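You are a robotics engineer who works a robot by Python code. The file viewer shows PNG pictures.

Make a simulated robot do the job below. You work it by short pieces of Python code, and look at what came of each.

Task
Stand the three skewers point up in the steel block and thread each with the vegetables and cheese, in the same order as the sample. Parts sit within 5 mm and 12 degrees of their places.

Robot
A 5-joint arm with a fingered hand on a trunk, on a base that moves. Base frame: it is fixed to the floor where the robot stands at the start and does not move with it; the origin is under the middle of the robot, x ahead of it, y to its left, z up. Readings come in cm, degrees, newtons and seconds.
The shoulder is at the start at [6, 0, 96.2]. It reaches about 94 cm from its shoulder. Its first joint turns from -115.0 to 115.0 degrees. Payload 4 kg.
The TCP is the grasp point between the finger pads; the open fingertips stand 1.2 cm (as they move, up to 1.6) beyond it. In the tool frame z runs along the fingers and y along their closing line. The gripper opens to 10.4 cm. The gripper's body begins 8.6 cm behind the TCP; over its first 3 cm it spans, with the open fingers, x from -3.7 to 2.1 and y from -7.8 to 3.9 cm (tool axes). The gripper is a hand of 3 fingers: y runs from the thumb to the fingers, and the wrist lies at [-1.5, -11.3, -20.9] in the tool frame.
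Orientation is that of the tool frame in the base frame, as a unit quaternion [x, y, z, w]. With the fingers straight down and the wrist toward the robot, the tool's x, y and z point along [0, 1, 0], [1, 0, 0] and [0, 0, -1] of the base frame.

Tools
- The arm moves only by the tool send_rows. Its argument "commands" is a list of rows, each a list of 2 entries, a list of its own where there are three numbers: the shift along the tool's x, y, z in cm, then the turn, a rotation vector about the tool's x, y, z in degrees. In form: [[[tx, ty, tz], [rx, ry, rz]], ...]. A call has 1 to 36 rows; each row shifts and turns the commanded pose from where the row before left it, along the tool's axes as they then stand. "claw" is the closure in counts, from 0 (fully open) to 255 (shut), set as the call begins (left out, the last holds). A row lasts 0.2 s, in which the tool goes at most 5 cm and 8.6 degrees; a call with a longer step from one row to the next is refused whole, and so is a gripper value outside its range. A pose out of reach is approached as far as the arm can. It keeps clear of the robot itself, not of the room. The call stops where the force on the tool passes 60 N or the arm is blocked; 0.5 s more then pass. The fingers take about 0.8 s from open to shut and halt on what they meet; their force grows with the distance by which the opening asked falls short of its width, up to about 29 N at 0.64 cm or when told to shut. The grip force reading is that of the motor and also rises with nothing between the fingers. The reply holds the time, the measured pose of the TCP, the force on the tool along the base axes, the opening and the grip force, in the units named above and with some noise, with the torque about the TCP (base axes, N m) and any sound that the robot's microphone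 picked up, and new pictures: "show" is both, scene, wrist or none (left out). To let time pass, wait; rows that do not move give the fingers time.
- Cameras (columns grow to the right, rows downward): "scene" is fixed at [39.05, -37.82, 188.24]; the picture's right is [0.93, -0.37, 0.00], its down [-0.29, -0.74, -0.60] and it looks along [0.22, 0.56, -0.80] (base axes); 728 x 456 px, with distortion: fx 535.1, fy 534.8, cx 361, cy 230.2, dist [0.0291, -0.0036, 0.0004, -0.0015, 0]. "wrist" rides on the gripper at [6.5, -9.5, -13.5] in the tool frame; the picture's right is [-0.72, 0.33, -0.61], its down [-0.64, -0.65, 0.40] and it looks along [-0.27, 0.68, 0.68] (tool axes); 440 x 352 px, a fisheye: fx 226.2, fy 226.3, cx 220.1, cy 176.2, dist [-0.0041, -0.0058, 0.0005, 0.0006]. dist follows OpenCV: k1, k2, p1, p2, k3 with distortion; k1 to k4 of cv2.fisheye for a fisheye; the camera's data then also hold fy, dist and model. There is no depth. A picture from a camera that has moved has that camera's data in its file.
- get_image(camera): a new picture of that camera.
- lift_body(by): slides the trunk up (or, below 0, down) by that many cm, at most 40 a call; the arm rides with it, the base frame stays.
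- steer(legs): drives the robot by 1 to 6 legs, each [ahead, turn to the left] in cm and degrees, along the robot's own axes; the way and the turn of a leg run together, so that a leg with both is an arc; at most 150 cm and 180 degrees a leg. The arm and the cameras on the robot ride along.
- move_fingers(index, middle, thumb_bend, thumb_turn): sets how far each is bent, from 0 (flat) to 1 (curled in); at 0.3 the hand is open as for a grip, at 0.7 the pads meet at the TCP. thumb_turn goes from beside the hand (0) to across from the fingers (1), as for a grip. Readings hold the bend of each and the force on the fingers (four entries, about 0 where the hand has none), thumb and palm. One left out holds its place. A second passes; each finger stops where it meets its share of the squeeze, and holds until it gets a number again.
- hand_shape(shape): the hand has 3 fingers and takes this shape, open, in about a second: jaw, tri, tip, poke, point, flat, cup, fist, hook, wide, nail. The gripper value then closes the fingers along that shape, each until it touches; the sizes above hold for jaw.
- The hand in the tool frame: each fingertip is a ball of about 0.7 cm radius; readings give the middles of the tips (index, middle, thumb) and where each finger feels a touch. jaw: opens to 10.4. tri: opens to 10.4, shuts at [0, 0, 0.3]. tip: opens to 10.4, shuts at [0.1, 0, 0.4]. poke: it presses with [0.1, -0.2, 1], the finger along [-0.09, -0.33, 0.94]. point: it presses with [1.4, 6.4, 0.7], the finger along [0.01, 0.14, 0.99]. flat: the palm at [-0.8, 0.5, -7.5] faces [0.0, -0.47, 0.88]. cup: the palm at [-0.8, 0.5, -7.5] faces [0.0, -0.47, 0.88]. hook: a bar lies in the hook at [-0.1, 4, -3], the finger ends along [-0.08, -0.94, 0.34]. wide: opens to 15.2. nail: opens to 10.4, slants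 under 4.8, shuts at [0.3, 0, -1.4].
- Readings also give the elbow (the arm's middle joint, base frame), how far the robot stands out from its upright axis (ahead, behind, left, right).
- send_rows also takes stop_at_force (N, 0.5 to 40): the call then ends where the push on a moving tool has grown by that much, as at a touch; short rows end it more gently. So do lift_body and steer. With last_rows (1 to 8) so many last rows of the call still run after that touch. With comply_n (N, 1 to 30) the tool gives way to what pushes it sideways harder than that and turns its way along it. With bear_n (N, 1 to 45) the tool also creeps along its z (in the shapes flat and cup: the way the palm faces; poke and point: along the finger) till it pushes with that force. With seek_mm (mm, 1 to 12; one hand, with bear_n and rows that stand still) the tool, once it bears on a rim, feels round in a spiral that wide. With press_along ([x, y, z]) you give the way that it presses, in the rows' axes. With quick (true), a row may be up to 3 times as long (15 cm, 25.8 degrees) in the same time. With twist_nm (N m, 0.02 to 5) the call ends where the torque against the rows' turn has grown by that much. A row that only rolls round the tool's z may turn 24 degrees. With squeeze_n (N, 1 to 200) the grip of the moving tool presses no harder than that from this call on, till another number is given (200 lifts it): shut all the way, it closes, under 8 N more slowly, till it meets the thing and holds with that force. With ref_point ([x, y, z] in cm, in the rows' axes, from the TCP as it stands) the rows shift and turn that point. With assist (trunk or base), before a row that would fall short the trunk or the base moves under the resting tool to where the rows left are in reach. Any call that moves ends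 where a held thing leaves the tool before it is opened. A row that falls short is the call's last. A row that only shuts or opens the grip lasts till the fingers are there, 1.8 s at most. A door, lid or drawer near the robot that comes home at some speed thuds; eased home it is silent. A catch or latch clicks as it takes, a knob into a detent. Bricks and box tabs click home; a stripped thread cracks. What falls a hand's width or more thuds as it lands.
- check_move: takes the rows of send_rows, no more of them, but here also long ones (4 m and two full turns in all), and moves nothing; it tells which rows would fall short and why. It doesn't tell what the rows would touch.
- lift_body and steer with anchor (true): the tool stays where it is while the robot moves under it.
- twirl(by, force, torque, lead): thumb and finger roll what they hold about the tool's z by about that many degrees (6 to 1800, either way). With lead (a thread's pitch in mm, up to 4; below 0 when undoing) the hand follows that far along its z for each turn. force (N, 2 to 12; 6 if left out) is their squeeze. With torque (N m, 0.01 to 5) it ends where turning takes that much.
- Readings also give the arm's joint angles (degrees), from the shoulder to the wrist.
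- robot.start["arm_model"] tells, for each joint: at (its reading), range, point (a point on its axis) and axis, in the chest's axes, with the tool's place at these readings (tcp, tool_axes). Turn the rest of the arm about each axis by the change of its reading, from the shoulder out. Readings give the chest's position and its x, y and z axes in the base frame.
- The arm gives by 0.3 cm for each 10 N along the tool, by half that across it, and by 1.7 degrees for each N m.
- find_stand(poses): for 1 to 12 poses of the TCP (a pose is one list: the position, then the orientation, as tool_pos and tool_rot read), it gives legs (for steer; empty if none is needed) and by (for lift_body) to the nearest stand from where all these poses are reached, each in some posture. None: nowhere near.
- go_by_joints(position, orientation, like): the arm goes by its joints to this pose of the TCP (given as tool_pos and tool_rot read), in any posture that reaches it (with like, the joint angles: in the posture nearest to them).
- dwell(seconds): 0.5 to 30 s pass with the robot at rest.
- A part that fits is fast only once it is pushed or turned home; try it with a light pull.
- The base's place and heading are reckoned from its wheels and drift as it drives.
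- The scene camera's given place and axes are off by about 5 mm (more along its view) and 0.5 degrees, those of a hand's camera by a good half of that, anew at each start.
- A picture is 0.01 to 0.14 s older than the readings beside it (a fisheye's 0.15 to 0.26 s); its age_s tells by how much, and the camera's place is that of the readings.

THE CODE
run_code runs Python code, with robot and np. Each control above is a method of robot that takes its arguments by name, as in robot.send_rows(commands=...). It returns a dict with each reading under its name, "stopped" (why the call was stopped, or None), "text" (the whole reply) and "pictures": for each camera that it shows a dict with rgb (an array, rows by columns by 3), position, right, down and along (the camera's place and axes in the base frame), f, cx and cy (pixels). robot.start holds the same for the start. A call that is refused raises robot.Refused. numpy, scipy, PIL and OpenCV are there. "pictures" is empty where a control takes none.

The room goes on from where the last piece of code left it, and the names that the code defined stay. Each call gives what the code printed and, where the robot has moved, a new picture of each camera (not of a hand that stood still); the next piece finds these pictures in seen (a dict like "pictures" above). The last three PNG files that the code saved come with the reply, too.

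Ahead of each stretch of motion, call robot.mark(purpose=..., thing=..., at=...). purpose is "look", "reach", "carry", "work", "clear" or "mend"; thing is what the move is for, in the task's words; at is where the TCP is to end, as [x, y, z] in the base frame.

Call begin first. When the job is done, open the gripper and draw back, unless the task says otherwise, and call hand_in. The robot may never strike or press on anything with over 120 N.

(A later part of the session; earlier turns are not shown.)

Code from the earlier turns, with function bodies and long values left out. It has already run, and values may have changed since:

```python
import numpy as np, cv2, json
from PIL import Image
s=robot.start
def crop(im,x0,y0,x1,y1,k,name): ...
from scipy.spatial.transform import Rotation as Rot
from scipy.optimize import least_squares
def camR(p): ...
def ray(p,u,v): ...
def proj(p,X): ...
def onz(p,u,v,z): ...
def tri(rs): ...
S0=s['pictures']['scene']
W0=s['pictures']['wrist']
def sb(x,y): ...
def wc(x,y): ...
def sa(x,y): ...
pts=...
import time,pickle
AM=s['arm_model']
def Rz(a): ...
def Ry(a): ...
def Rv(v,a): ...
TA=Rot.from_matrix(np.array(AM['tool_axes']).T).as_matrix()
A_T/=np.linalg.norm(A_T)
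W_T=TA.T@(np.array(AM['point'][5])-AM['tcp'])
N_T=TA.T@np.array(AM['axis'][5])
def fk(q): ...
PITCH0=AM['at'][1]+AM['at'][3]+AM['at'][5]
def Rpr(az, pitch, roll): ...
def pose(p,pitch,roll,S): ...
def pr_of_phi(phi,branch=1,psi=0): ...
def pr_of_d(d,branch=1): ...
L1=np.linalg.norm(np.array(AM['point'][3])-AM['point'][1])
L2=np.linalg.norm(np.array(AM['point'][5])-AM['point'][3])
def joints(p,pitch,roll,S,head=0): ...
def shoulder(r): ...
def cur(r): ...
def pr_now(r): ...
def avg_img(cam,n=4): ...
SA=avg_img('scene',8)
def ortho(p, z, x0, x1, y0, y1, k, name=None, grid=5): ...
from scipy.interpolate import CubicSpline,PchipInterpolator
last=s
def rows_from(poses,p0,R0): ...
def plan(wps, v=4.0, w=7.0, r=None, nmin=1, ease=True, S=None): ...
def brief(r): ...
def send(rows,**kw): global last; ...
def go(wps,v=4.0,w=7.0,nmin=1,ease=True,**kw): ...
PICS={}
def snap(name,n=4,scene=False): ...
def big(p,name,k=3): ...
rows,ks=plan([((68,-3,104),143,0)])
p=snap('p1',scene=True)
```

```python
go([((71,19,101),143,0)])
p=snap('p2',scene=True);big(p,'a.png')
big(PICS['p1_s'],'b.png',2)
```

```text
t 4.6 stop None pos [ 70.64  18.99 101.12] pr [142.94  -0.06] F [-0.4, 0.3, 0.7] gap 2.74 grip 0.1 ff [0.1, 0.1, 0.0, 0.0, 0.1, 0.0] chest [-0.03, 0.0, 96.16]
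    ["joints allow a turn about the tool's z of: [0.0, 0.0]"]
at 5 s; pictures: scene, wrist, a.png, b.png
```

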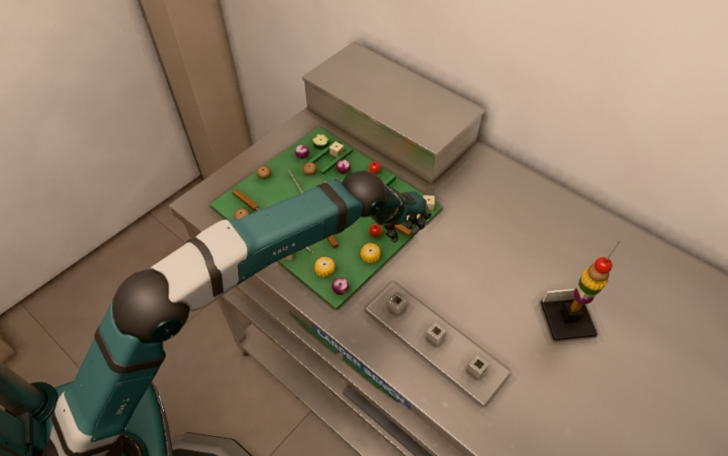

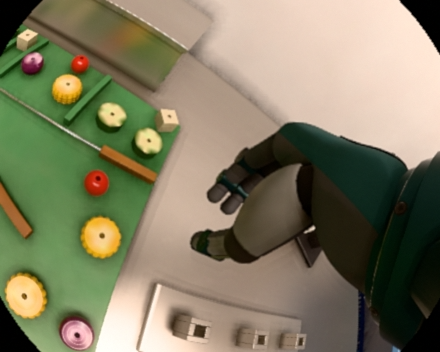

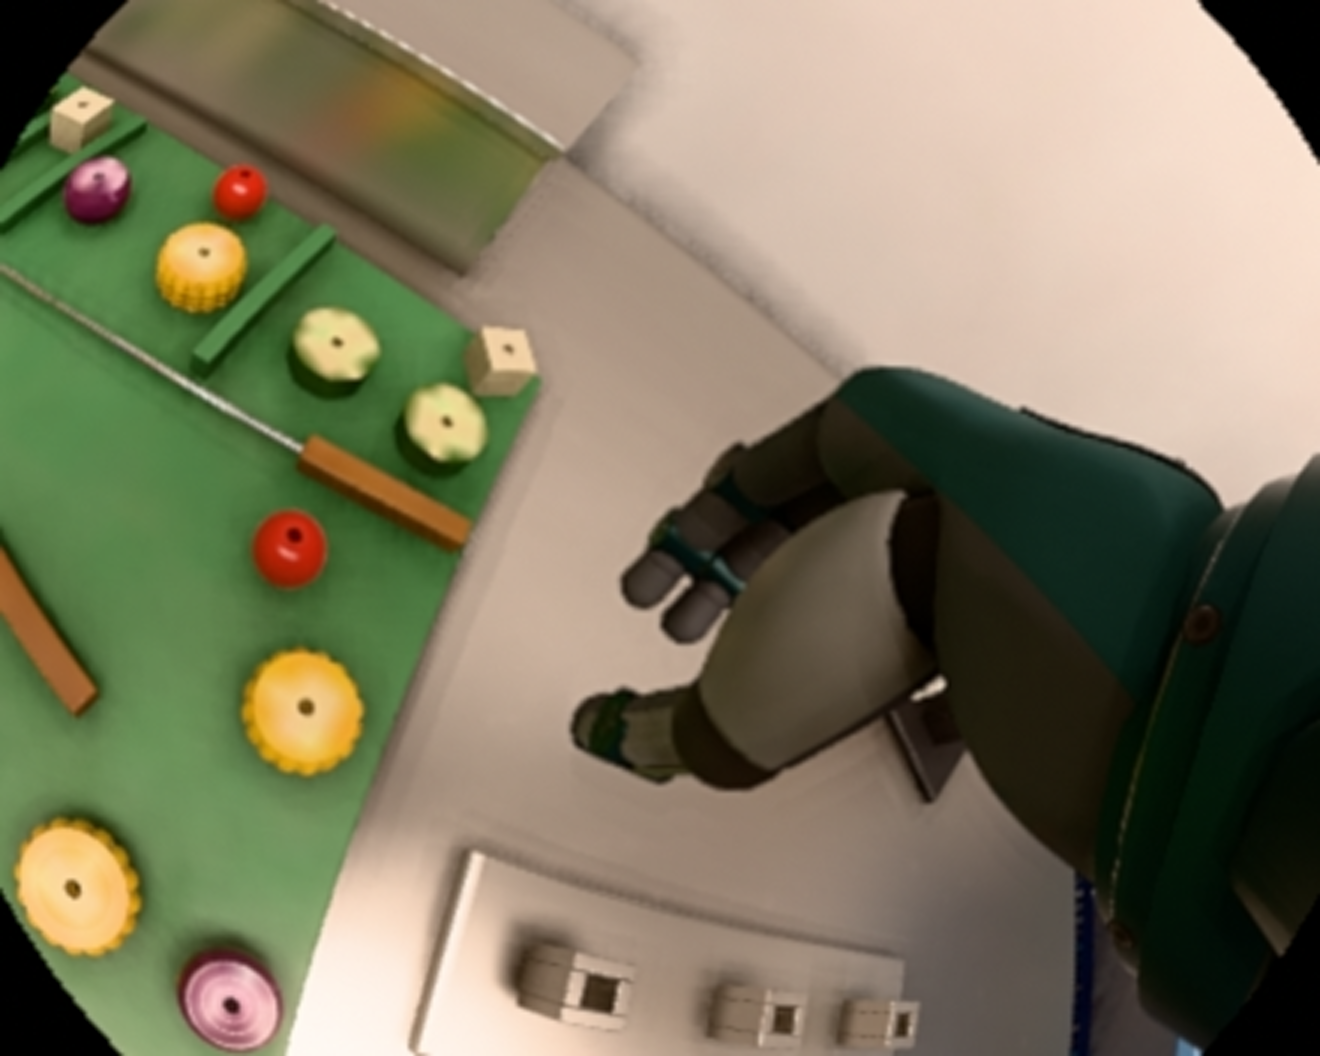

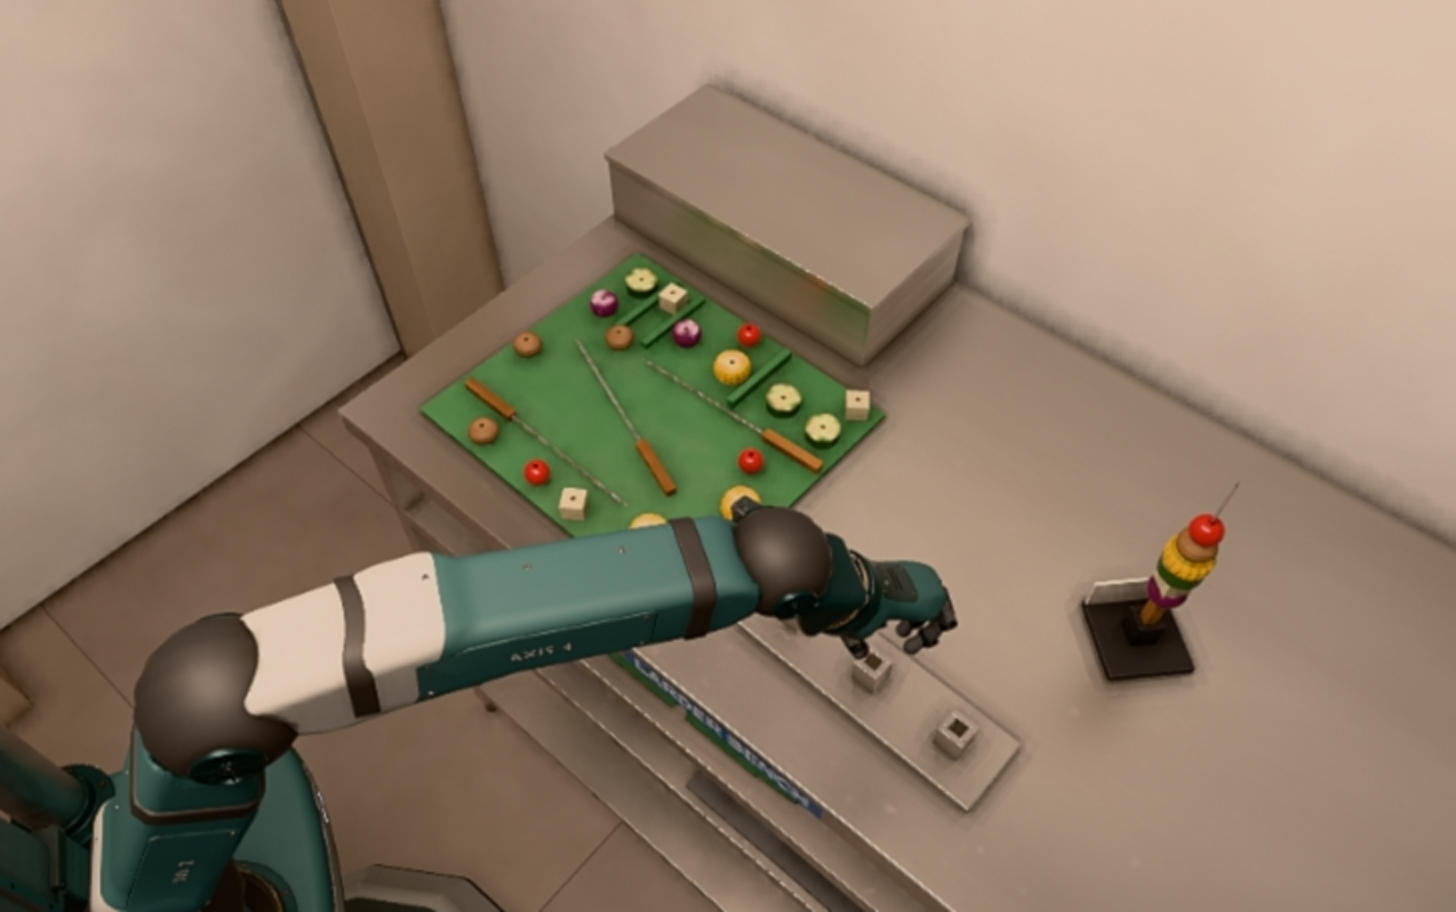

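```python
print(robot.check_move(commands=[[[0,0,0],[0,0,0]]]))
print(robot.check_move(commands=[[[0,0,100],[0,0,0]]])['text'])
print(robot.check_move(commands=[[[100,0,0],[0,0,0]]])['text'])
p0,R0=cur(last);print(p0+np.array(last['fingertips'])@R0.T,R0*100,last['tool_rot'],last['joint angles'])
pf,Rf=fk(last['joint angles']);print(pf+last['chest position'],Rf*100)
def zoom(p,cs,h=14,k=14,name='a.png',cols=3,marks=None):
    tiles=[]
    for c in cs:
        x0,y0=int(round(c[0]))-h,int(round(c[1]))-h
        im=cv2.copyMakeBorder(p['rgb'],80,80,80,80,cv2.BORDER_CONSTANT)[y0+80:y0+80+2*h,x0+80:x0+80+2*h]
        t=cv2.resize(im,None,fx=k,fy=k,interpolation=cv2.INTER_CUBIC)
        st=5 if h<=25 else 10
        for x in range(x0,x0+2*h):
            if x%st==0: X=int((x-x0+.5)*k);cv2.line(t,(X,0),(X,6),(0,255,255),1);cv2.putText(t,str(x),(X-12,18),0,.38,(0,255,255),1)
        for y in range(y0,y0+2*h):
            if y%st==0: Y=int((y-y0+.5)*k);cv2.line(t,(0,Y),(6,Y),(0,255,255),1);cv2.putText(t,str(y),(8,Y+4),0,.38,(0,255,255),1)
        for m in (marks or []):
            m=np.atleast_2d(m);Q=((m-[x0,y0]+.5)*k-.5)
            if len(Q)==1: cv2.drawMarker(t,tuple(int(round(a)) for a in Q[0]),(0,255,255),cv2.MARKER_CROSS,9,1)
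            else: cv2.polylines(t,[np.round(Q*16).astype(np.int32)],False,(0,255,255),1,cv2.LINE_AA,4)
        tiles.append(t)
    while len(tiles)%cols: tiles.append(np.zeros_like(tiles[0]))
    o=np.vstack([np.hstack(tiles[i:i+cols]) for i in range(0,len(tiles),cols)])
    if name: Image.fromarray(o).save(name)
    return o
zoom(PICS['p1'],[(60,200),(139,216),(205,224),(47,44),(29,63),(25,85)],h=18,k=12,name='a.png')
zoom(PICS['p2'],[(196,330),(258,338),(296,340),(105,152),(150,176),(97,182)],h=18,k=12,name='b.png')
```

```text
{'stopped': None, 'text': 'every row is in reach\nfingertips at the last pose, as now bent (base frame): [[72.6, 20.1, 100.7], [73.1, 18.5, 100.7], [68.6, 18.4, 100.8]]', 'every row is in reach': '', 'fingertips at the last pose, as now bent (base frame)': [[72.6, 20.1, 100.7], [73.1, 18.5, 100.7], [68.6, 18.4, 100.8]], 'pictures': {}}
would fall short: row 1 (row 1: the arm is stretched; short by 32.4 cm and 0.0 degrees; the last pose is in reach with the trunk moved by -45.0 cm; with assist the robot looks for a place from which the rows are in reach)
fingertips at the last pose, as now bent (base frame): [[72.7, 20.2, 0.7], [73.2, 18.6, 0.7], [68.7, 18.5, 0.8]]
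would fall short: row 1 (row 1: the arm can't take that pose from this posture; short by 95.3 cm and 2.0 degrees; no clear posture reaches the last pose from here; with assist the robot looks for a place from which the rows are in reach)
fingertips at the last pose, as now bent (base frame): [[46.4, 116.6, 100.8], [46.8, 115.0, 100.8], [42.4, 114.9, 100.9]]
[[ 72.44  20.11 100.72]
 [ 72.99  18.54 100.75]
 [ 68.53  18.44 100.82]] [[ -26.07   96.54    0.16]
 [  96.54   26.07   -0.12]
 [  -0.16    0.12 -100.  ]] [0.608, 0.794, 0.0, 0.001] [-15.0, 30.5, 0.0, 67.8, 0.0, 44.6, -0.1]
[ 70.73  18.92 101.18] [[ -26.02   96.56    0.2 ]
 [  96.56   26.02   -0.05]
 [  -0.1     0.18 -100.  ]]
at 5 s; pictures: scene, wrist, a.png, b.png
```

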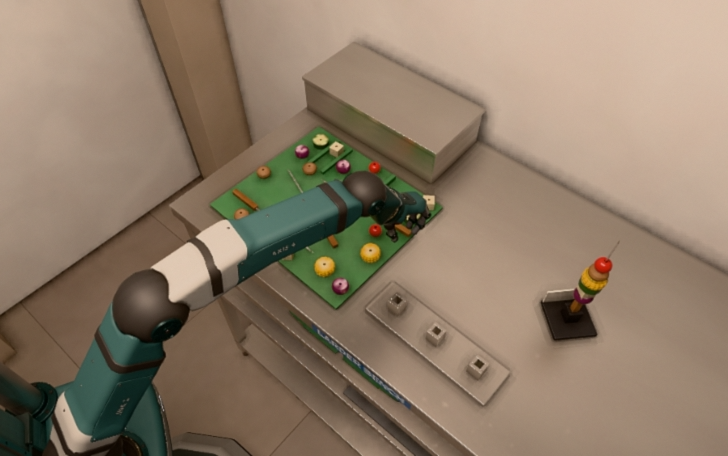

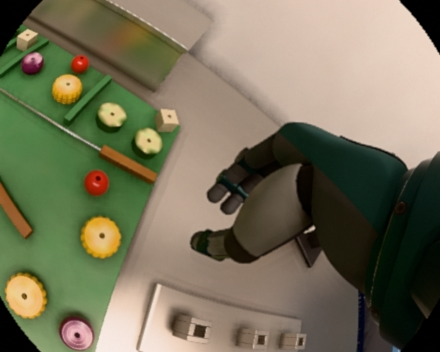

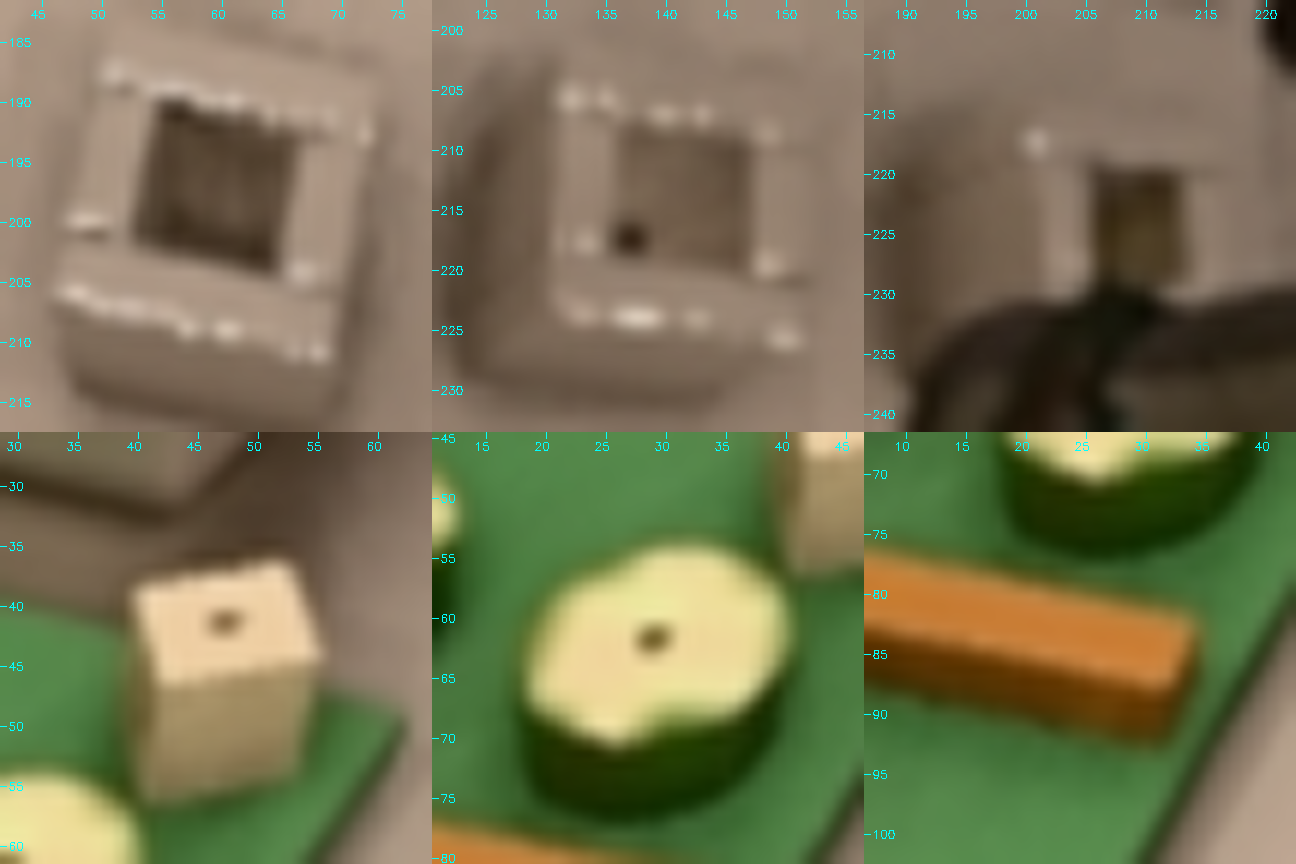

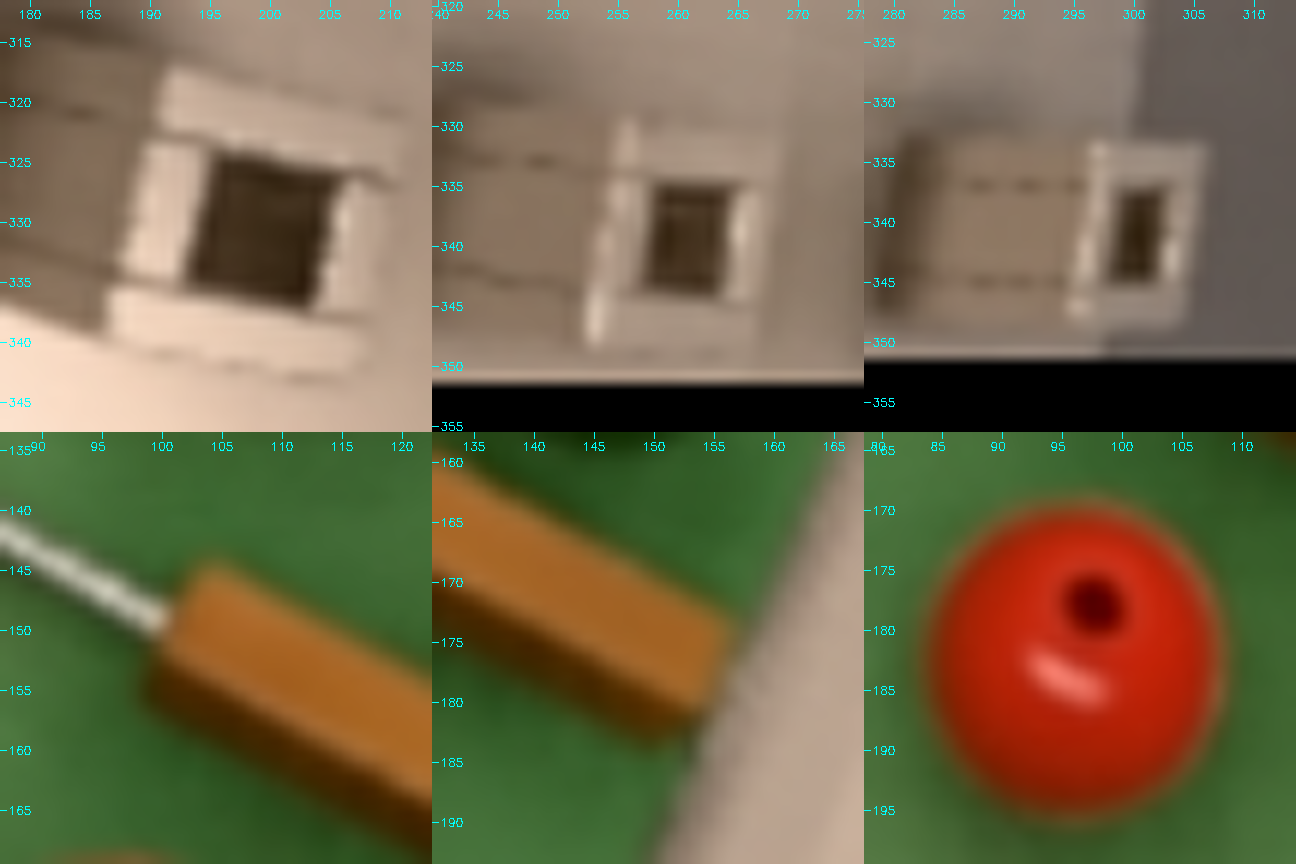

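```python
rng=np.random.default_rng(0)
def cmd_pose(n=8):
    p0,R0=cur(last);T=np.array(last['fingertips'],float);obs=[]
    dirs=[(1,0,0),(-1,0,0),(0,1,0),(0,-1,0),(0,0,1),(0,0,-1),(0,0,0),(0,0,0)]
    for d in dirs[:n]:
        sh=np.array(d)*120.+rng.uniform(-1,1,3)
        o=robot.check_move(commands=[[sh.tolist(),[0,0,0]]])['fingertips at the last pose, as now bent (base frame)']
        obs.append((sh,np.array(o,float)))
    def res(x):
        R=Rot.from_rotvec(x[3:]).as_matrix()@R0
        return np.concatenate([(p0+x[:3]+(sh+T)@R.T-o).ravel() for sh,o in obs])
    x=least_squares(res,np.zeros(6)).x
    return p0+x[:3],Rot.from_rotvec(x[3:]).as_matrix()@R0
t0=time.time();pc,Rc=cmd_pose();print(pc,cur(last)[0],np.degrees(Rot.from_matrix(Rc@cur(last)[1].T).as_rotvec()),time.time()-t0)
from scipy import ndimage as ndi
def hole(p,c,h=4,ch=0):
    g=p['rgb'][...,ch].astype(float);c=np.array(c,float)
    for it in range(4):
        yy,xx=np.mgrid[-h:h+.01:.25,-h:h+.01:.25];v=ndi.map_coordinates(g,[yy+c[1],xx+c[0]],order=3,prefilter=True);rr=np.hypot(xx,yy)
        ring=(rr>h*.8)&(rr<=h);A=np.c_[np.ones(ring.sum()),xx[ring],yy[ring]];k=np.linalg.lstsq(A,v[ring],rcond=None)[0]
        d=(k[0]+k[1]*xx+k[2]*yy-v)*(rr<=h);w=np.clip(d-.35*d.max(),0,None)
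        c=c+[(w*xx).sum()/w.sum(),(w*yy).sum()/w.sum()]
    return c
PICS['S']=SA;W0['tcp'],W0['R']=cur(s);PICS['w0']=W0
OBS={}
def ob(name,pic,uv,sig=.3): OBS.setdefault(name,{})[pic]=(np.array(uv,float),sig)
for n,q in pts.items():
    if n!='oni1': ob(n,'S',hole(SA,sa(*q),2.6 if n[:3] in('tom','mus','oni') else 3),.25 if n[:3] in ('che','zuc','cor') else .5)
for n,q in dict(che1=(83,104),oni2=(99,178),tom1=(245,172),cor1=(204,252),zuc2=(337,342),zuc3=(447,421),che2=(508,349),tom2=(294,535),cor2=(306,707),cor3=(73,888),oni3=(231,1005)).items():
    ob(n,'p2',hole(PICS['p2'],((q[0]+.5)/3-.5,(q[1]+.5)/3-.5),3 if q[1]<300 else 4.5),.3 if n[:3] in ('che','zuc','cor') else .6)
ob('che2','p1',hole(PICS['p1'],(47.2,41.3),3));ob('zuc3','p1',hole(PICS['p1'],(29.2,61.8),4))
for n,a,b,c in [('s1',(59.65,197.05),(199.2,330.8),(192,319)),('s2',(141.4,213.8),(260.8,339.35),(347,441)),('s3',(209.3,224.6),(300.3,341.2),(517,575))]:
    ob(n,'p1',a,.4);ob(n,'p2',b,.3);ob(n,'S',hole(SA,sb(*c),6.5),.3)
ob('s3','w0',hole(W0,wc(41,778),5),.4)
def redblob(p,c,h):
    x0,y0=int(c[0])-h,int(c[1])-h;a=p['rgb'][max(y0,0):y0+2*h,max(x0,0):x0+2*h].astype(float)
    m=(a[...,0]>1.9*a[...,1]+10)&(a[...,0]>70)&(a[...,0]>2.2*a[...,2]);l,n=ndi.label(m);m=ndi.binary_fill_holes(l==np.argmax(np.bincount(l.ravel())[1:])+1)
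    yy,xx=np.nonzero(m);return np.array([xx.mean()+max(x0,0),yy.mean()+max(y0,0)])
ob('stom','S',sb(1013,181),.6);ob('stom','w0',wc(203,62),.6);ob('stom','p1',(873/3-.33,216/3-.33),.6)
ob('stip','S',sb(1078,84),1);ob('stip','p1',(971/3-.33,141/3-.33),1)
TOOLOBS=[('p1',(0.61,2.03,0.4),(643/3-.33,587/3-.33),.8),('p1',(-1.05,2.15,0.37),(684/3-.33,620/3-.33),.8)]
CAL=np.zeros(12)
def fix(p,cal=None):
    cal=CAL if cal is None else cal
    x=cal[:6] if p['model']=='fisheye' else cal[6:];C=camR(p);q=dict(p)
    q['position']=np.array(p['position'])+C@x[:3];C=C@Rot.from_rotvec(np.radians(x[3:])).as_matrix()
    q['right'],q['down'],q['along']=C.T;return q
def bundle(verbose=True):
    global CAL,PT
    names=[n for n in OBS if len(OBS[n])>1]
    X0=np.array([tri([ray(fix(PICS[k]),*v[0]) for k,v in OBS[n].items()])[0] for n in names])
    sg=np.array([.3,.3,.3,.3,.3,.3,.5,.5,1,.5,.5,.5])
    def res(x):
        F={k:fix(PICS[k],x[:12]) for k in {k for n in names for k in OBS[n]}|{t[0] for t in TOOLOBS}};X=x[12:].reshape(-1,3);o=[x[:12]/sg]
        for n,P in zip(names,X):
            for k,(uv,sig) in OBS[n].items(): o.append((proj(F[k],P)-uv)/sig)
        for k,P,uv,sig in TOOLOBS: o.append((proj(F[k],PICS[k]['tcp']+PICS[k]['R']@P)-uv)/sig)
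        return np.concatenate(o)
    r=least_squares(res,np.r_[CAL,X0.ravel()],loss='soft_l1');CAL=r.x[:12];PT=dict(zip(names,r.x[12:].reshape(-1,3)))
    sd=np.sqrt(np.diag(np.linalg.inv(r.jac.T@r.jac)))
    print('cal',CAL,'sd',sd[:12],'rms',np.sqrt(np.mean(r.fun**2)))
    if verbose:
        for i,n in enumerate(names): print(n,PT[n],sd[12+3*i:15+3*i],{k:(proj(fix(PICS[k]),PT[n])-v[0]).round(1).tolist() for k,v in OBS[n].items()})
        for k,P,uv,sig in TOOLOBS: print(k,P,proj(fix(PICS[k]),PICS[k]['tcp']+PICS[k]['R']@P)-uv)
bundle()
for k in ('p1','p2'):
    p=PICS[k];print(p['R'].T@(p['position']-p['tcp']),(p['R'].T@camR(p)).T.ravel()*100)
```

```text
[ 70.76  18.96 101.15] [ 70.64  18.99 101.12] [0.13 0.03 0.12] 2.2184629440307617
cal [ 0.07  0.27 -0.15  0.23 -0.35  0.03  0.06  0.41  0.7  -0.3   0.08 -0.12] sd [0.08 0.1  0.29 0.26 0.17 0.11 0.39 0.47 0.33 0.21 0.2  0.21] rms 0.49725722933046046
che1 [69.36 56.17 91.73] [0.31 0.43 0.42] {'S': [-0.1, 0.0], 'p2': [0.1, 0.0]}
oni2 [68.7  49.44 91.83] [0.41 0.9  0.86] {'S': [-0.1, 0.0], 'p2': [0.1, 0.0]}
tom1 [75.87 46.57 92.06] [0.44 0.54 0.61] {'S': [-0.0, -0.1], 'p2': [0.0, 0.1]}
cor1 [72.1  42.69 91.43] [0.37 0.42 0.56] {'S': [0.0, 0.1], 'p2': [-0.0, -0.1]}
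zuc2 [75.84 35.74 90.95] [0.32 0.16 0.38] {'S': [0.0, -0.1], 'p2': [-0.0, 0.1]}
zuc3 [78.3  29.93 90.99] [0.3  0.11 0.32] {'S': [-0.1, 0.1], 'p2': [0.2, -0.2], 'p1': [-0.1, 0.2]}
che2 [83.58 31.74 91.69] [0.32 0.11 0.32] {'S': [0.0, -0.1], 'p2': [0.1, -0.0], 'p1': [-0.1, 0.2]}
tom2 [68.77 28.59 91.88] [0.28 0.15 0.46] {'S': [0.1, -0.0], 'p2': [-0.0, 0.0]}
cor2 [65.48 23.46 91.42] [0.23 0.07 0.33] {'S': [0.1, -0.0], 'p2': [-0.0, 0.0]}
cor3 [54.99 23.7  91.41] [0.2  0.06 0.33] {'S': [0.2, 0.0], 'p2': [-0.1, 0.0]}
oni3 [56.48 17.91 91.32] [0.2  0.08 0.35] {'S': [0.1, 0.0], 'p2': [-0.1, 0.0]}
s1 [65.63  9.21 92.93] [0.22 0.1  0.3 ] {'p1': [-0.1, 0.2], 'p2': [0.1, -0.1], 'S': [-0.1, -0.0]}
s2 [69.99  0.34 92.89] [0.23 0.14 0.31] {'p1': [0.3, 0.1], 'p2': [-0.1, -0.0], 'S': [-0.0, -0.2]}
s3 [74.32 -8.6  92.77] [0.24 0.17 0.31] {'p1': [0.3, -0.1], 'p2': [-0.2, 0.0], 'S': [-0.1, 0.2], 'w0': [-0.3, -1.1]}
stom [ 97.58  -5.28 108.66] [0.35 0.2  0.29] {'S': [0.2, 0.1], 'w0': [-0.4, -0.0], 'p1': [0.1, 0.0]}
stip [ 97.46  -5.32 116.07] [0.38 0.23 0.3 ] {'S': [-0.0, -0.0], 'p1': [0.0, 0.0]}
p1 (0.61, 2.03, 0.4) [-0.54  0.19]
p1 (-1.05, 2.15, 0.37) [ 0.41 -0.23]
[  6.44  -9.53 -13.59] [-72.11  32.48 -61.2  -63.86 -65.42  40.52 -26.88  68.3   67.91]
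[  6.33  -9.45 -13.56] [-71.9   32.71 -61.32 -64.1  -65.3   40.34 -26.84  68.31  67.93]
at 5 s; pictures: scene, wrist
```

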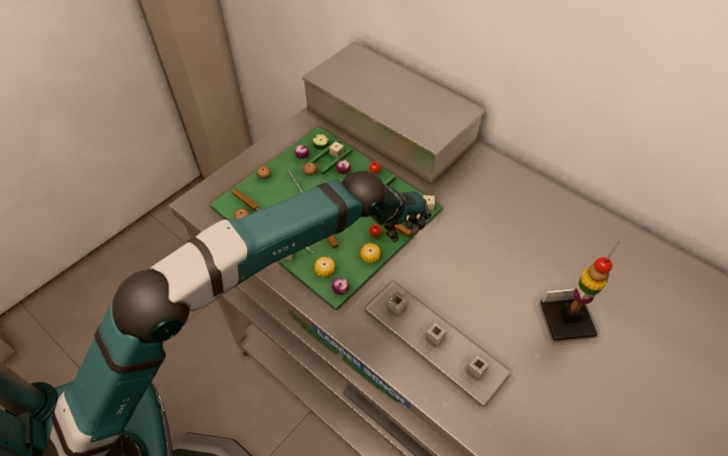

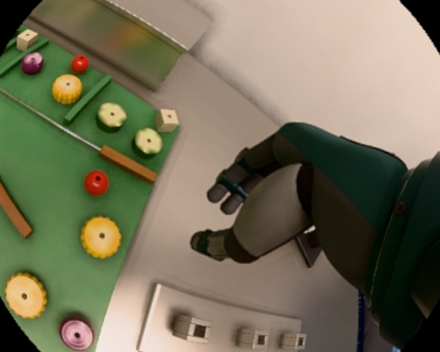

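```python
rs=[robot.get_image(camera='wrist') for i in range(10)]
print(list(rs[0].keys()),rs[0]['text'],rs[-1]['text'])
P=np.array([r['pictures']['wrist']['position'] for r in rs]);print(P.mean(0),P.std(0)*10)
A=np.array([r['pictures']['wrist']['along'] for r in rs]);print(A.std(0)*57.3)
print(np.std([r['pictures']['wrist']['rgb'].astype(float) for r in rs],0).mean())
ortho(fix(PICS['p2']),90.4,62,84,18,44,45,'a.png',grid=2)
o=[ortho(fix(PICS[k]),92.9,PT[n][0]-2.5,PT[n][0]+2.5,PT[n][1]-2.5,PT[n][1]+2.5,80,grid=1)[:400,:400] for k in ('p1','p2') for n in ('s1','s2','s3')]
Image.fromarray(np.vstack([np.hstack(o[:3]),np.hstack(o[3:])])).save('b.png')
F2=fix(PICS['p2'])
for z in (90.2,90.4,90.6):
    c=[onz(F2,*q,z) for q in [(104.3,144),(100,150.3),(152.3,181),(156.3,173.2)]];print(z,c,np.linalg.norm(c[0]-c[1]),np.linalg.norm(c[2]-c[3]),np.linalg.norm(c[1]-c[2]))
print(tri([ray(F2,152.3,181),ray(fix(PICS['p1']),31.9,88.3)]),tri([ray(F2,156.3,173.2),ray(fix(PICS['p1']),34.3,82)]),tri([ray(F2,149.5,184.5),ray(fix(PICS['p1']),31.3,93)]))
print('board corner',tri([ray(F2,541/3-.33,379/3-.33),ray(fix(PICS['p1']),62,49),ray(fix(SA),*sa(1215,462))]))
print('plate',tri([ray(F2,473/3-.33,851/3-.33),ray(fix(PICS['p1']),104/3-.33,497/3-.33)]),tri([ray(F2,413/3-.33,1046/3-.33),ray(fix(PICS['p1']),59/3-.33,700/3-.33)]))
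```

```text
['stopped', 'text', 'taken', 'pictures'] taken taken
[ 59.85  22.65 114.66] [0. 0. 0.]
[0. 0. 0.]
5.509155086329208
90.2 [array([72.75, 32.46, 90.2 ]), array([71.75, 31.96, 90.2 ]), array([75.36, 25.09, 90.2 ]), array([76.59, 25.64, 90.2 ])] 1.1209335210700286 1.3521447770107233 7.76262839781175
90.4 [array([72.64, 32.38, 90.4 ]), array([71.65, 31.88, 90.4 ]), array([75.23, 25.06, 90.4 ]), array([76.45, 25.61, 90.4 ])] 1.1117821924319387 1.3411058340331994 7.6992541100164
90.6 [array([72.54, 32.3 , 90.6 ]), array([71.55, 31.8 , 90.6 ]), array([75.1 , 25.04, 90.6 ]), array([76.31, 25.58, 90.6 ])] 1.1026308637938518 1.3300668910556626 7.63587982222105
(array([75.47, 25.09, 90.21]), [0.1, 0.1]) (array([76.36, 25.58, 90.64]), [0.06, 0.06]) (array([75.31, 25.01, 89.36]), [0.08, 0.08])
board corner (array([86.83, 30.31, 89.15]), [0.03, 0.13, 0.12])
plate (array([67.43, 15.34, 89.53]), [0.13, 0.13]) (array([59.82, 11.65, 88.94]), [0.0, 0.0])
at 5 s; pictures: a.png, b.png
```

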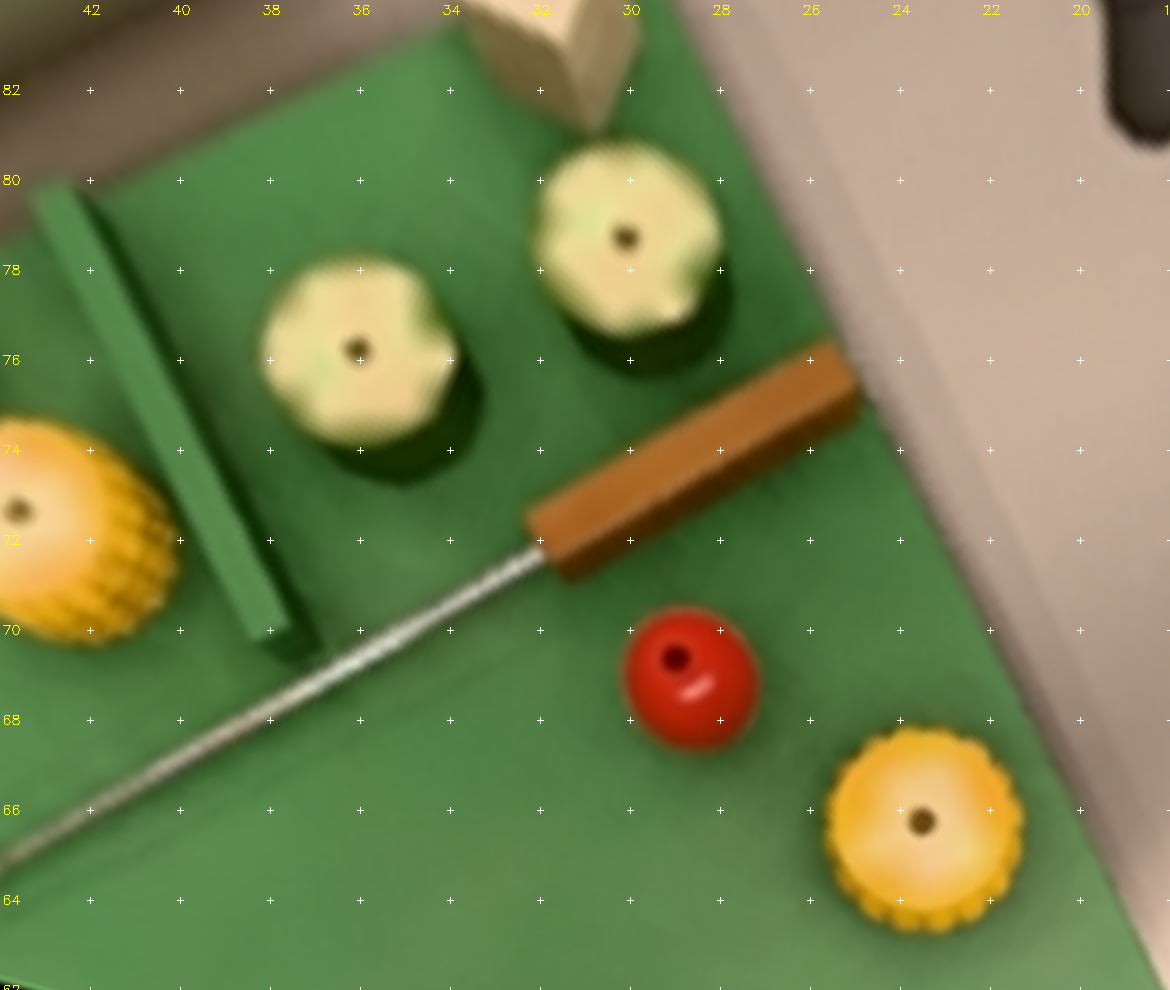

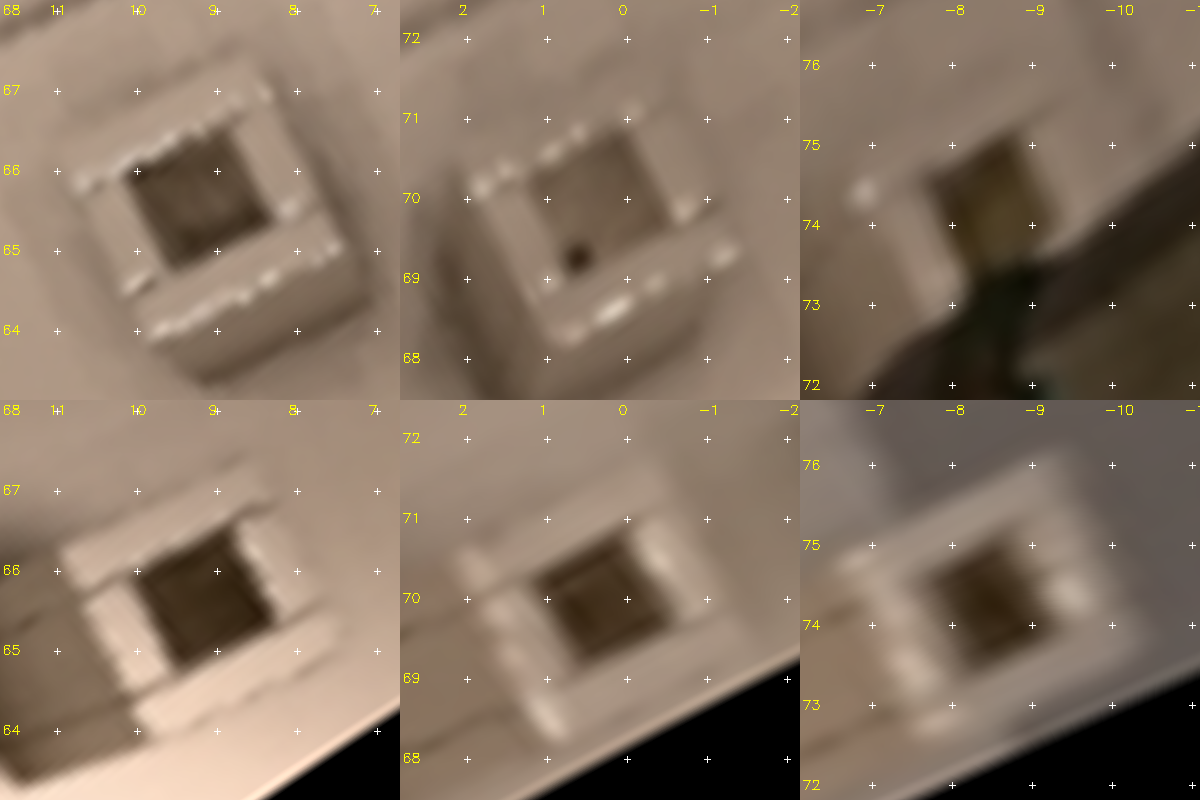

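```python
CT=[]   # camera pose in the tool frame, averaged over the noisy readings
def learn_ct(r,p):
    p0,R0=cur(r);CT.append((R0.T@(np.array(p['position'])-p0),R0.T@camR(p)))
def ct(): return np.mean([c[0] for c in CT],0),Rot.from_matrix(np.array([c[1] for c in CT])).mean().as_matrix()
def tcp_of(p):
    t,C=ct();R=Rot.from_matrix(camR(p)@C.T).as_matrix();return np.array(p['position'])-R@t,R
for k in ('w0','p1','p2'): p=PICS[k];CT.append((p['R'].T@(p['position']-p['tcp']),p['R'].T@camR(p)))
def pr_of(p,R,r=None):
    r=r or last;S=shoulder(r);W=p+R@W_T-S;az=np.degrees(np.arctan2(W[1],W[0]));q=r['joint angles']
    x=least_squares(lambda x:Rot.from_matrix(Rpr(az,x[0],x[1]).T@R).as_rotvec(),[q[1]+q[3]+q[5],q[6]]).x
    return x[0],x[1]
def plan(wps,v=4.0,w=7.0,nmin=1,ease=True,S=None):
    S=shoulder(last) if S is None else S;p0,R0=cmd_pose()
    K=np.array([np.r_[p0,pr_of(p0,R0)]]+[np.r_[np.array(a,float),b,c] for a,b,c in wps])
    d=np.maximum(np.linalg.norm(np.diff(K[:,:3],axis=0),axis=1)/v,np.linalg.norm(np.diff(K[:,3:],axis=0),axis=1)/w)+1e-3
    u=np.r_[0,np.cumsum(d)];f=PchipInterpolator(u,K)
    us=np.linspace(0,u[-1],200);P=[pose(k[:3],k[3],k[4],S) for k in f(us)]
    c=np.r_[0,np.cumsum([max(np.linalg.norm(b[0]-a[0])/v,np.degrees(Rot.from_matrix(a[1].T@b[1]).magnitude())/w,1e-6) for a,b in zip(P,P[1:])])]
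    n=max(nmin,int(np.ceil(c[-1]+(1.4 if ease and c[-1]>1.5 else 0))))
    wt=np.ones(n)
    if ease and n>=4: wt[0]=.55;wt[-1]=.35;wt[-2]=.75
    tt=np.cumsum(wt)/wt.sum()*c[-1];ks=f(np.interp(tt,c,us))
    poses=[pose(k[:3],k[3],k[4],S)[:2] for k in ks]
    return rows_from(poses,p0,R0),ks
LOG=[]
def true_pose():
    return tcp_of(robot.get_image(camera='wrist')['pictures']['wrist'])
def brief(r):
    pw=robot.get_image(camera='wrist')['pictures']['wrist'];learn_ct(r,pw);p,R=tcp_of(pw);LOG.append((r,p,R))
    print('t',r['t'],'stop',r['stopped'],'pos',p,'pr',np.round(pr_of(p,R),2),'F',r['ft_force'],'gap',r['finger_gap'],'grip',r['finger_force'],'ff',r['finger forces'],'chest',r['chest position'])
    extra=[l for l in r['text'].split('\n') if l.split(':')[0] not in ('t','tool_pos','tool_rot','ft_force','torque','finger_gap','finger_force','shape','bend','finger forces','fingertips','joint angles','elbow','trunk travel left (down, up)','robot x, y, heading','stands out','chest position','chest axes',"joints allow a turn about the tool's z of")]
    if extra: print('   ',extra)
def snap(name,n=6,scene=False):
    p=avg_img('wrist',n);p['tcp'],p['R']=tcp_of(p);p['tips']=last['fingertips'];p['base']=last['robot x, y, heading'];PICS[name]=p
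    if scene: PICS[name+'_s']=avg_img('scene',n)
    return p
def azi(v): return np.degrees(np.arctan2(v[1],v[0]))
prC=pr_of_phi(4)
p,R,az=pose((72.95,30.9,94),*prC,shoulder(last));print(prC,azi(R[:,1]))
go([((72.95,30.9,94),*prC)],claw=198)
p=snap('p3',scene=True);big(p,'a.png');print(last['fingertips'])
```

```text
(np.float64(142.8165426785626), np.float64(-6.630463817061411)) 29.207311671230183
t 6.1 stop None pos [72.83 31.   93.75] pr [142.8   -6.55] F [0.4, 0.3, -0.5] gap 2.37 grip 0.0 ff [0.0, 0.0, 0.1, 0.0, 0.1, 0.1] chest [-0.03, 0.01, 96.16]
[[0.67, 1.82, 0.39], [-1.13, 1.91, 0.42], [0.03, -2.02, 0.26]]
at 6 s; pictures: scene, wrist, a.png
```

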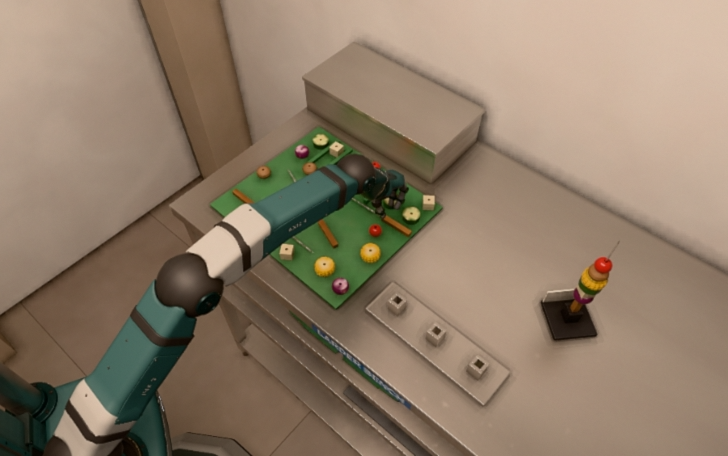

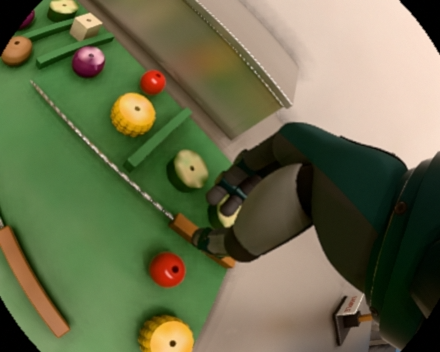

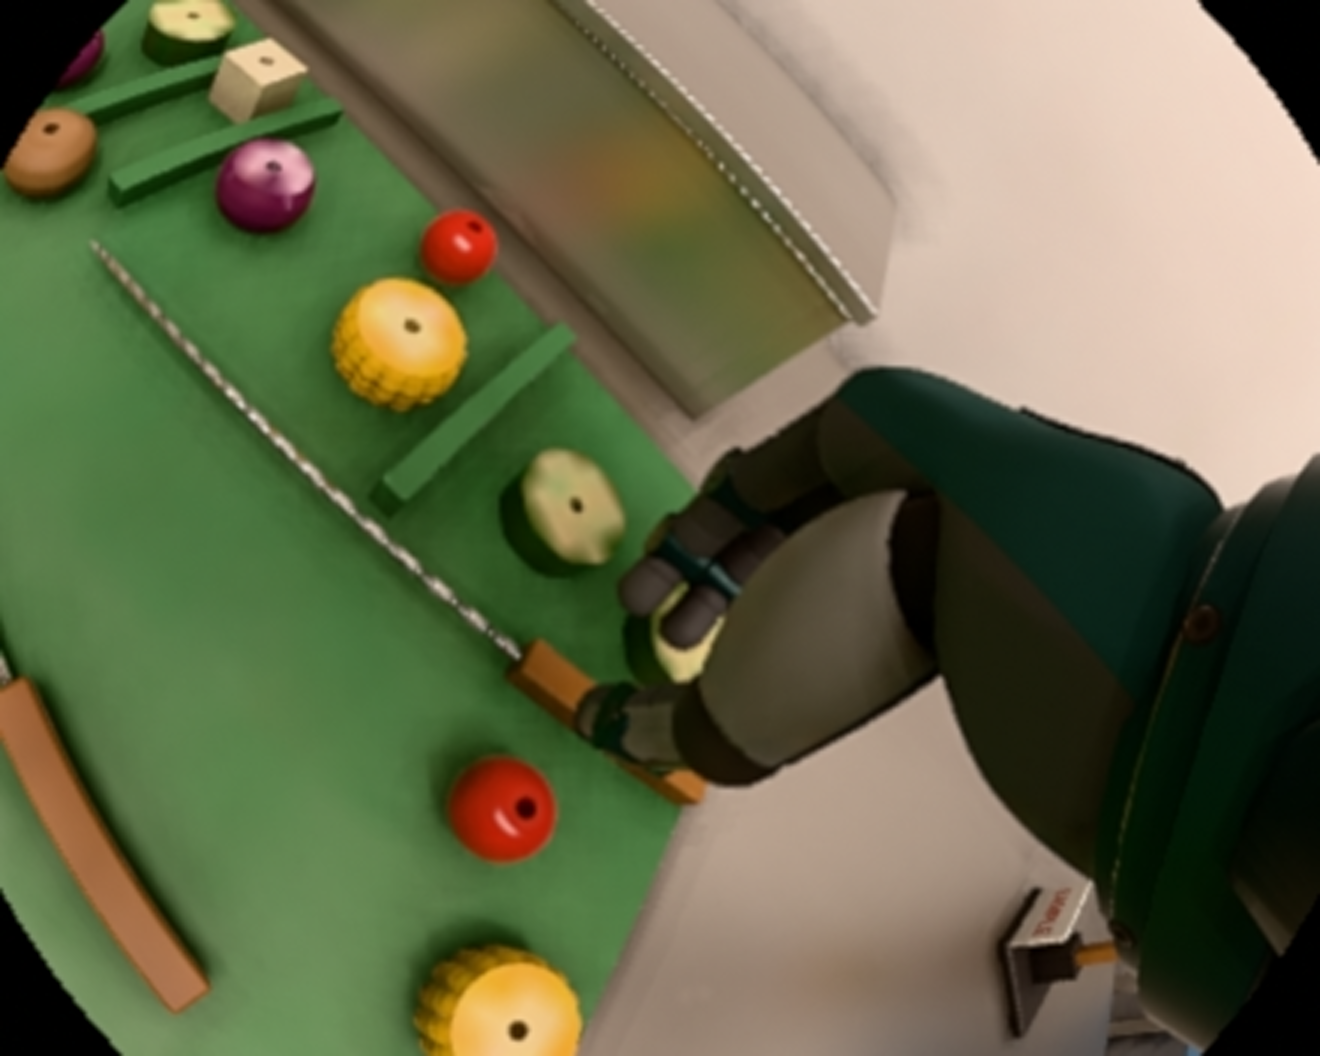

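```python
def t3(x,y): return np.array([(x+.5)/3-.5,(y+.5)/3-.5])
for k in ('w0','p1','p2','p3'): PICS[k]['tcp'],PICS[k]['R']=tcp_of(PICS[k])
for n,q in dict(zuc1=(193,16),che1=(266,61),mus2=(51,129),oni2=(273,166),tom1=(475,226),cor1=(412,326),zuc2=(576,505),tom2=(525,807),cor2=(518,1030)).items():
    ob(n,'p3',hole(PICS['p3'],t3(*q),4 if q[1]<600 else 5.5),.3 if n[:3] in ('che','zuc','cor') else .6)
bundle()
print(ct()[0],np.std([c[0] for c in CT],0),cmd_pose()[0],true_pose()[0])
F3=fix(PICS['p3'])
zoom(PICS['p3'],[(177,222),(226,262),(35,84),(214,200),(198,240),(60,330)],h=18,k=12,name='a.png',marks=[proj(F3,F3['tcp']+F3['R']@np.array(t)) for t in F3['tips']])
ortho(F3,90.45,62,84,18,44,45,'b.png',grid=2)
```

```text
cal [ 0.08  0.23  0.14 -0.1  -0.3   0.02  0.06  0.46  0.61 -0.38  0.2   0.02] sd [0.08 0.08 0.27 0.18 0.14 0.1  0.38 0.46 0.31 0.2  0.19 0.18] rms 0.7495136796583354
zuc1 [67.07 60.95 90.27] [0.25 0.34 0.29] {'S': [-0.1, 0.0], 'p3': [0.1, 0.0]}
che1 [69.82 56.55 90.93] [0.27 0.33 0.32] {'S': [-0.1, -0.0], 'p2': [0.2, 0.7], 'p3': [0.0, -0.2]}
mus2 [61.27 52.54 90.88] [0.23 0.53 0.49] {'S': [-0.0, 0.0], 'p3': [0.0, -0.0]}
oni2 [69.12 49.84 91.04] [0.37 0.66 0.65] {'S': [-0.3, -0.2], 'p2': [-0.0, 0.3], 'p3': [0.2, -0.0]}
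tom1 [76.4  46.88 91.24] [0.34 0.26 0.35] {'S': [0.1, -0.1], 'p2': [-0.2, 0.6], 'p3': [0.2, -0.2]}
cor1 [72.55 42.94 90.69] [0.28 0.14 0.31] {'S': [0.1, -0.0], 'p2': [-0.2, 0.2], 'p3': [0.1, -0.1]}
zuc2 [76.28 35.84 90.26] [0.28 0.07 0.27] {'S': [0.1, -0.0], 'p2': [-0.4, 0.1], 'p3': [0.1, -0.1]}
zuc3 [78.59 29.82 90.58] [0.28 0.09 0.29] {'S': [-0.1, 0.1], 'p2': [0.1, -0.2], 'p1': [-0.0, 0.1]}
che2 [83.91 31.62 91.28] [0.3  0.1  0.28] {'S': [0.0, -0.1], 'p2': [0.1, 0.0], 'p1': [-0.1, 0.1]}
tom2 [69.14 28.62 91.26] [0.24 0.06 0.28] {'S': [0.3, 0.1], 'p2': [-0.1, -0.3], 'p3': [-0.1, 0.2]}
cor2 [65.84 23.48 90.7 ] [0.21 0.07 0.27] {'S': [0.4, 0.3], 'p2': [-0.1, -1.0], 'p3': [-0.0, 0.2]}
cor3 [55.14 23.65 91.06] [0.19 0.06 0.31] {'S': [0.0, 0.0], 'p2': [-0.0, 0.0]}
oni3 [56.62 17.81 91.  ] [0.19 0.08 0.34] {'S': [-0.0, -0.0], 'p2': [0.0, -0.0]}
s1 [65.78  9.04 92.66] [0.21 0.09 0.29] {'p1': [0.0, 0.3], 'p2': [0.1, -0.2], 'S': [-0.2, -0.1]}
s2 [70.12  0.13 92.65] [0.22 0.13 0.3 ] {'p1': [0.6, 0.2], 'p2': [-0.2, -0.0], 'S': [-0.1, -0.3]}
s3 [74.43 -8.85 92.54] [0.23 0.16 0.31] {'p1': [0.6, -0.0], 'p2': [-0.3, 0.0], 'S': [-0.1, 0.1], 'w0': [-0.2, -1.7]}
stom [ 97.85  -5.55 108.3 ] [0.33 0.19 0.25] {'S': [0.1, 0.2], 'w0': [-0.4, -0.5], 'p1': [-0.1, 0.2]}
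stip [ 97.74  -5.57 115.77] [0.37 0.22 0.26] {'S': [-0.0, -0.1], 'p1': [0.0, 0.1]}
p1 (0.61, 2.03, 0.4) [-0.77  0.1 ]
p1 (-1.05, 2.15, 0.37) [ 0.43 -0.12]
[  6.45  -9.46 -13.54] [0.09 0.08 0.04] [72.98 30.93 93.99] [72.83 31.   93.75]
at 6 s; pictures: scene, wrist, a.png, b.png
```

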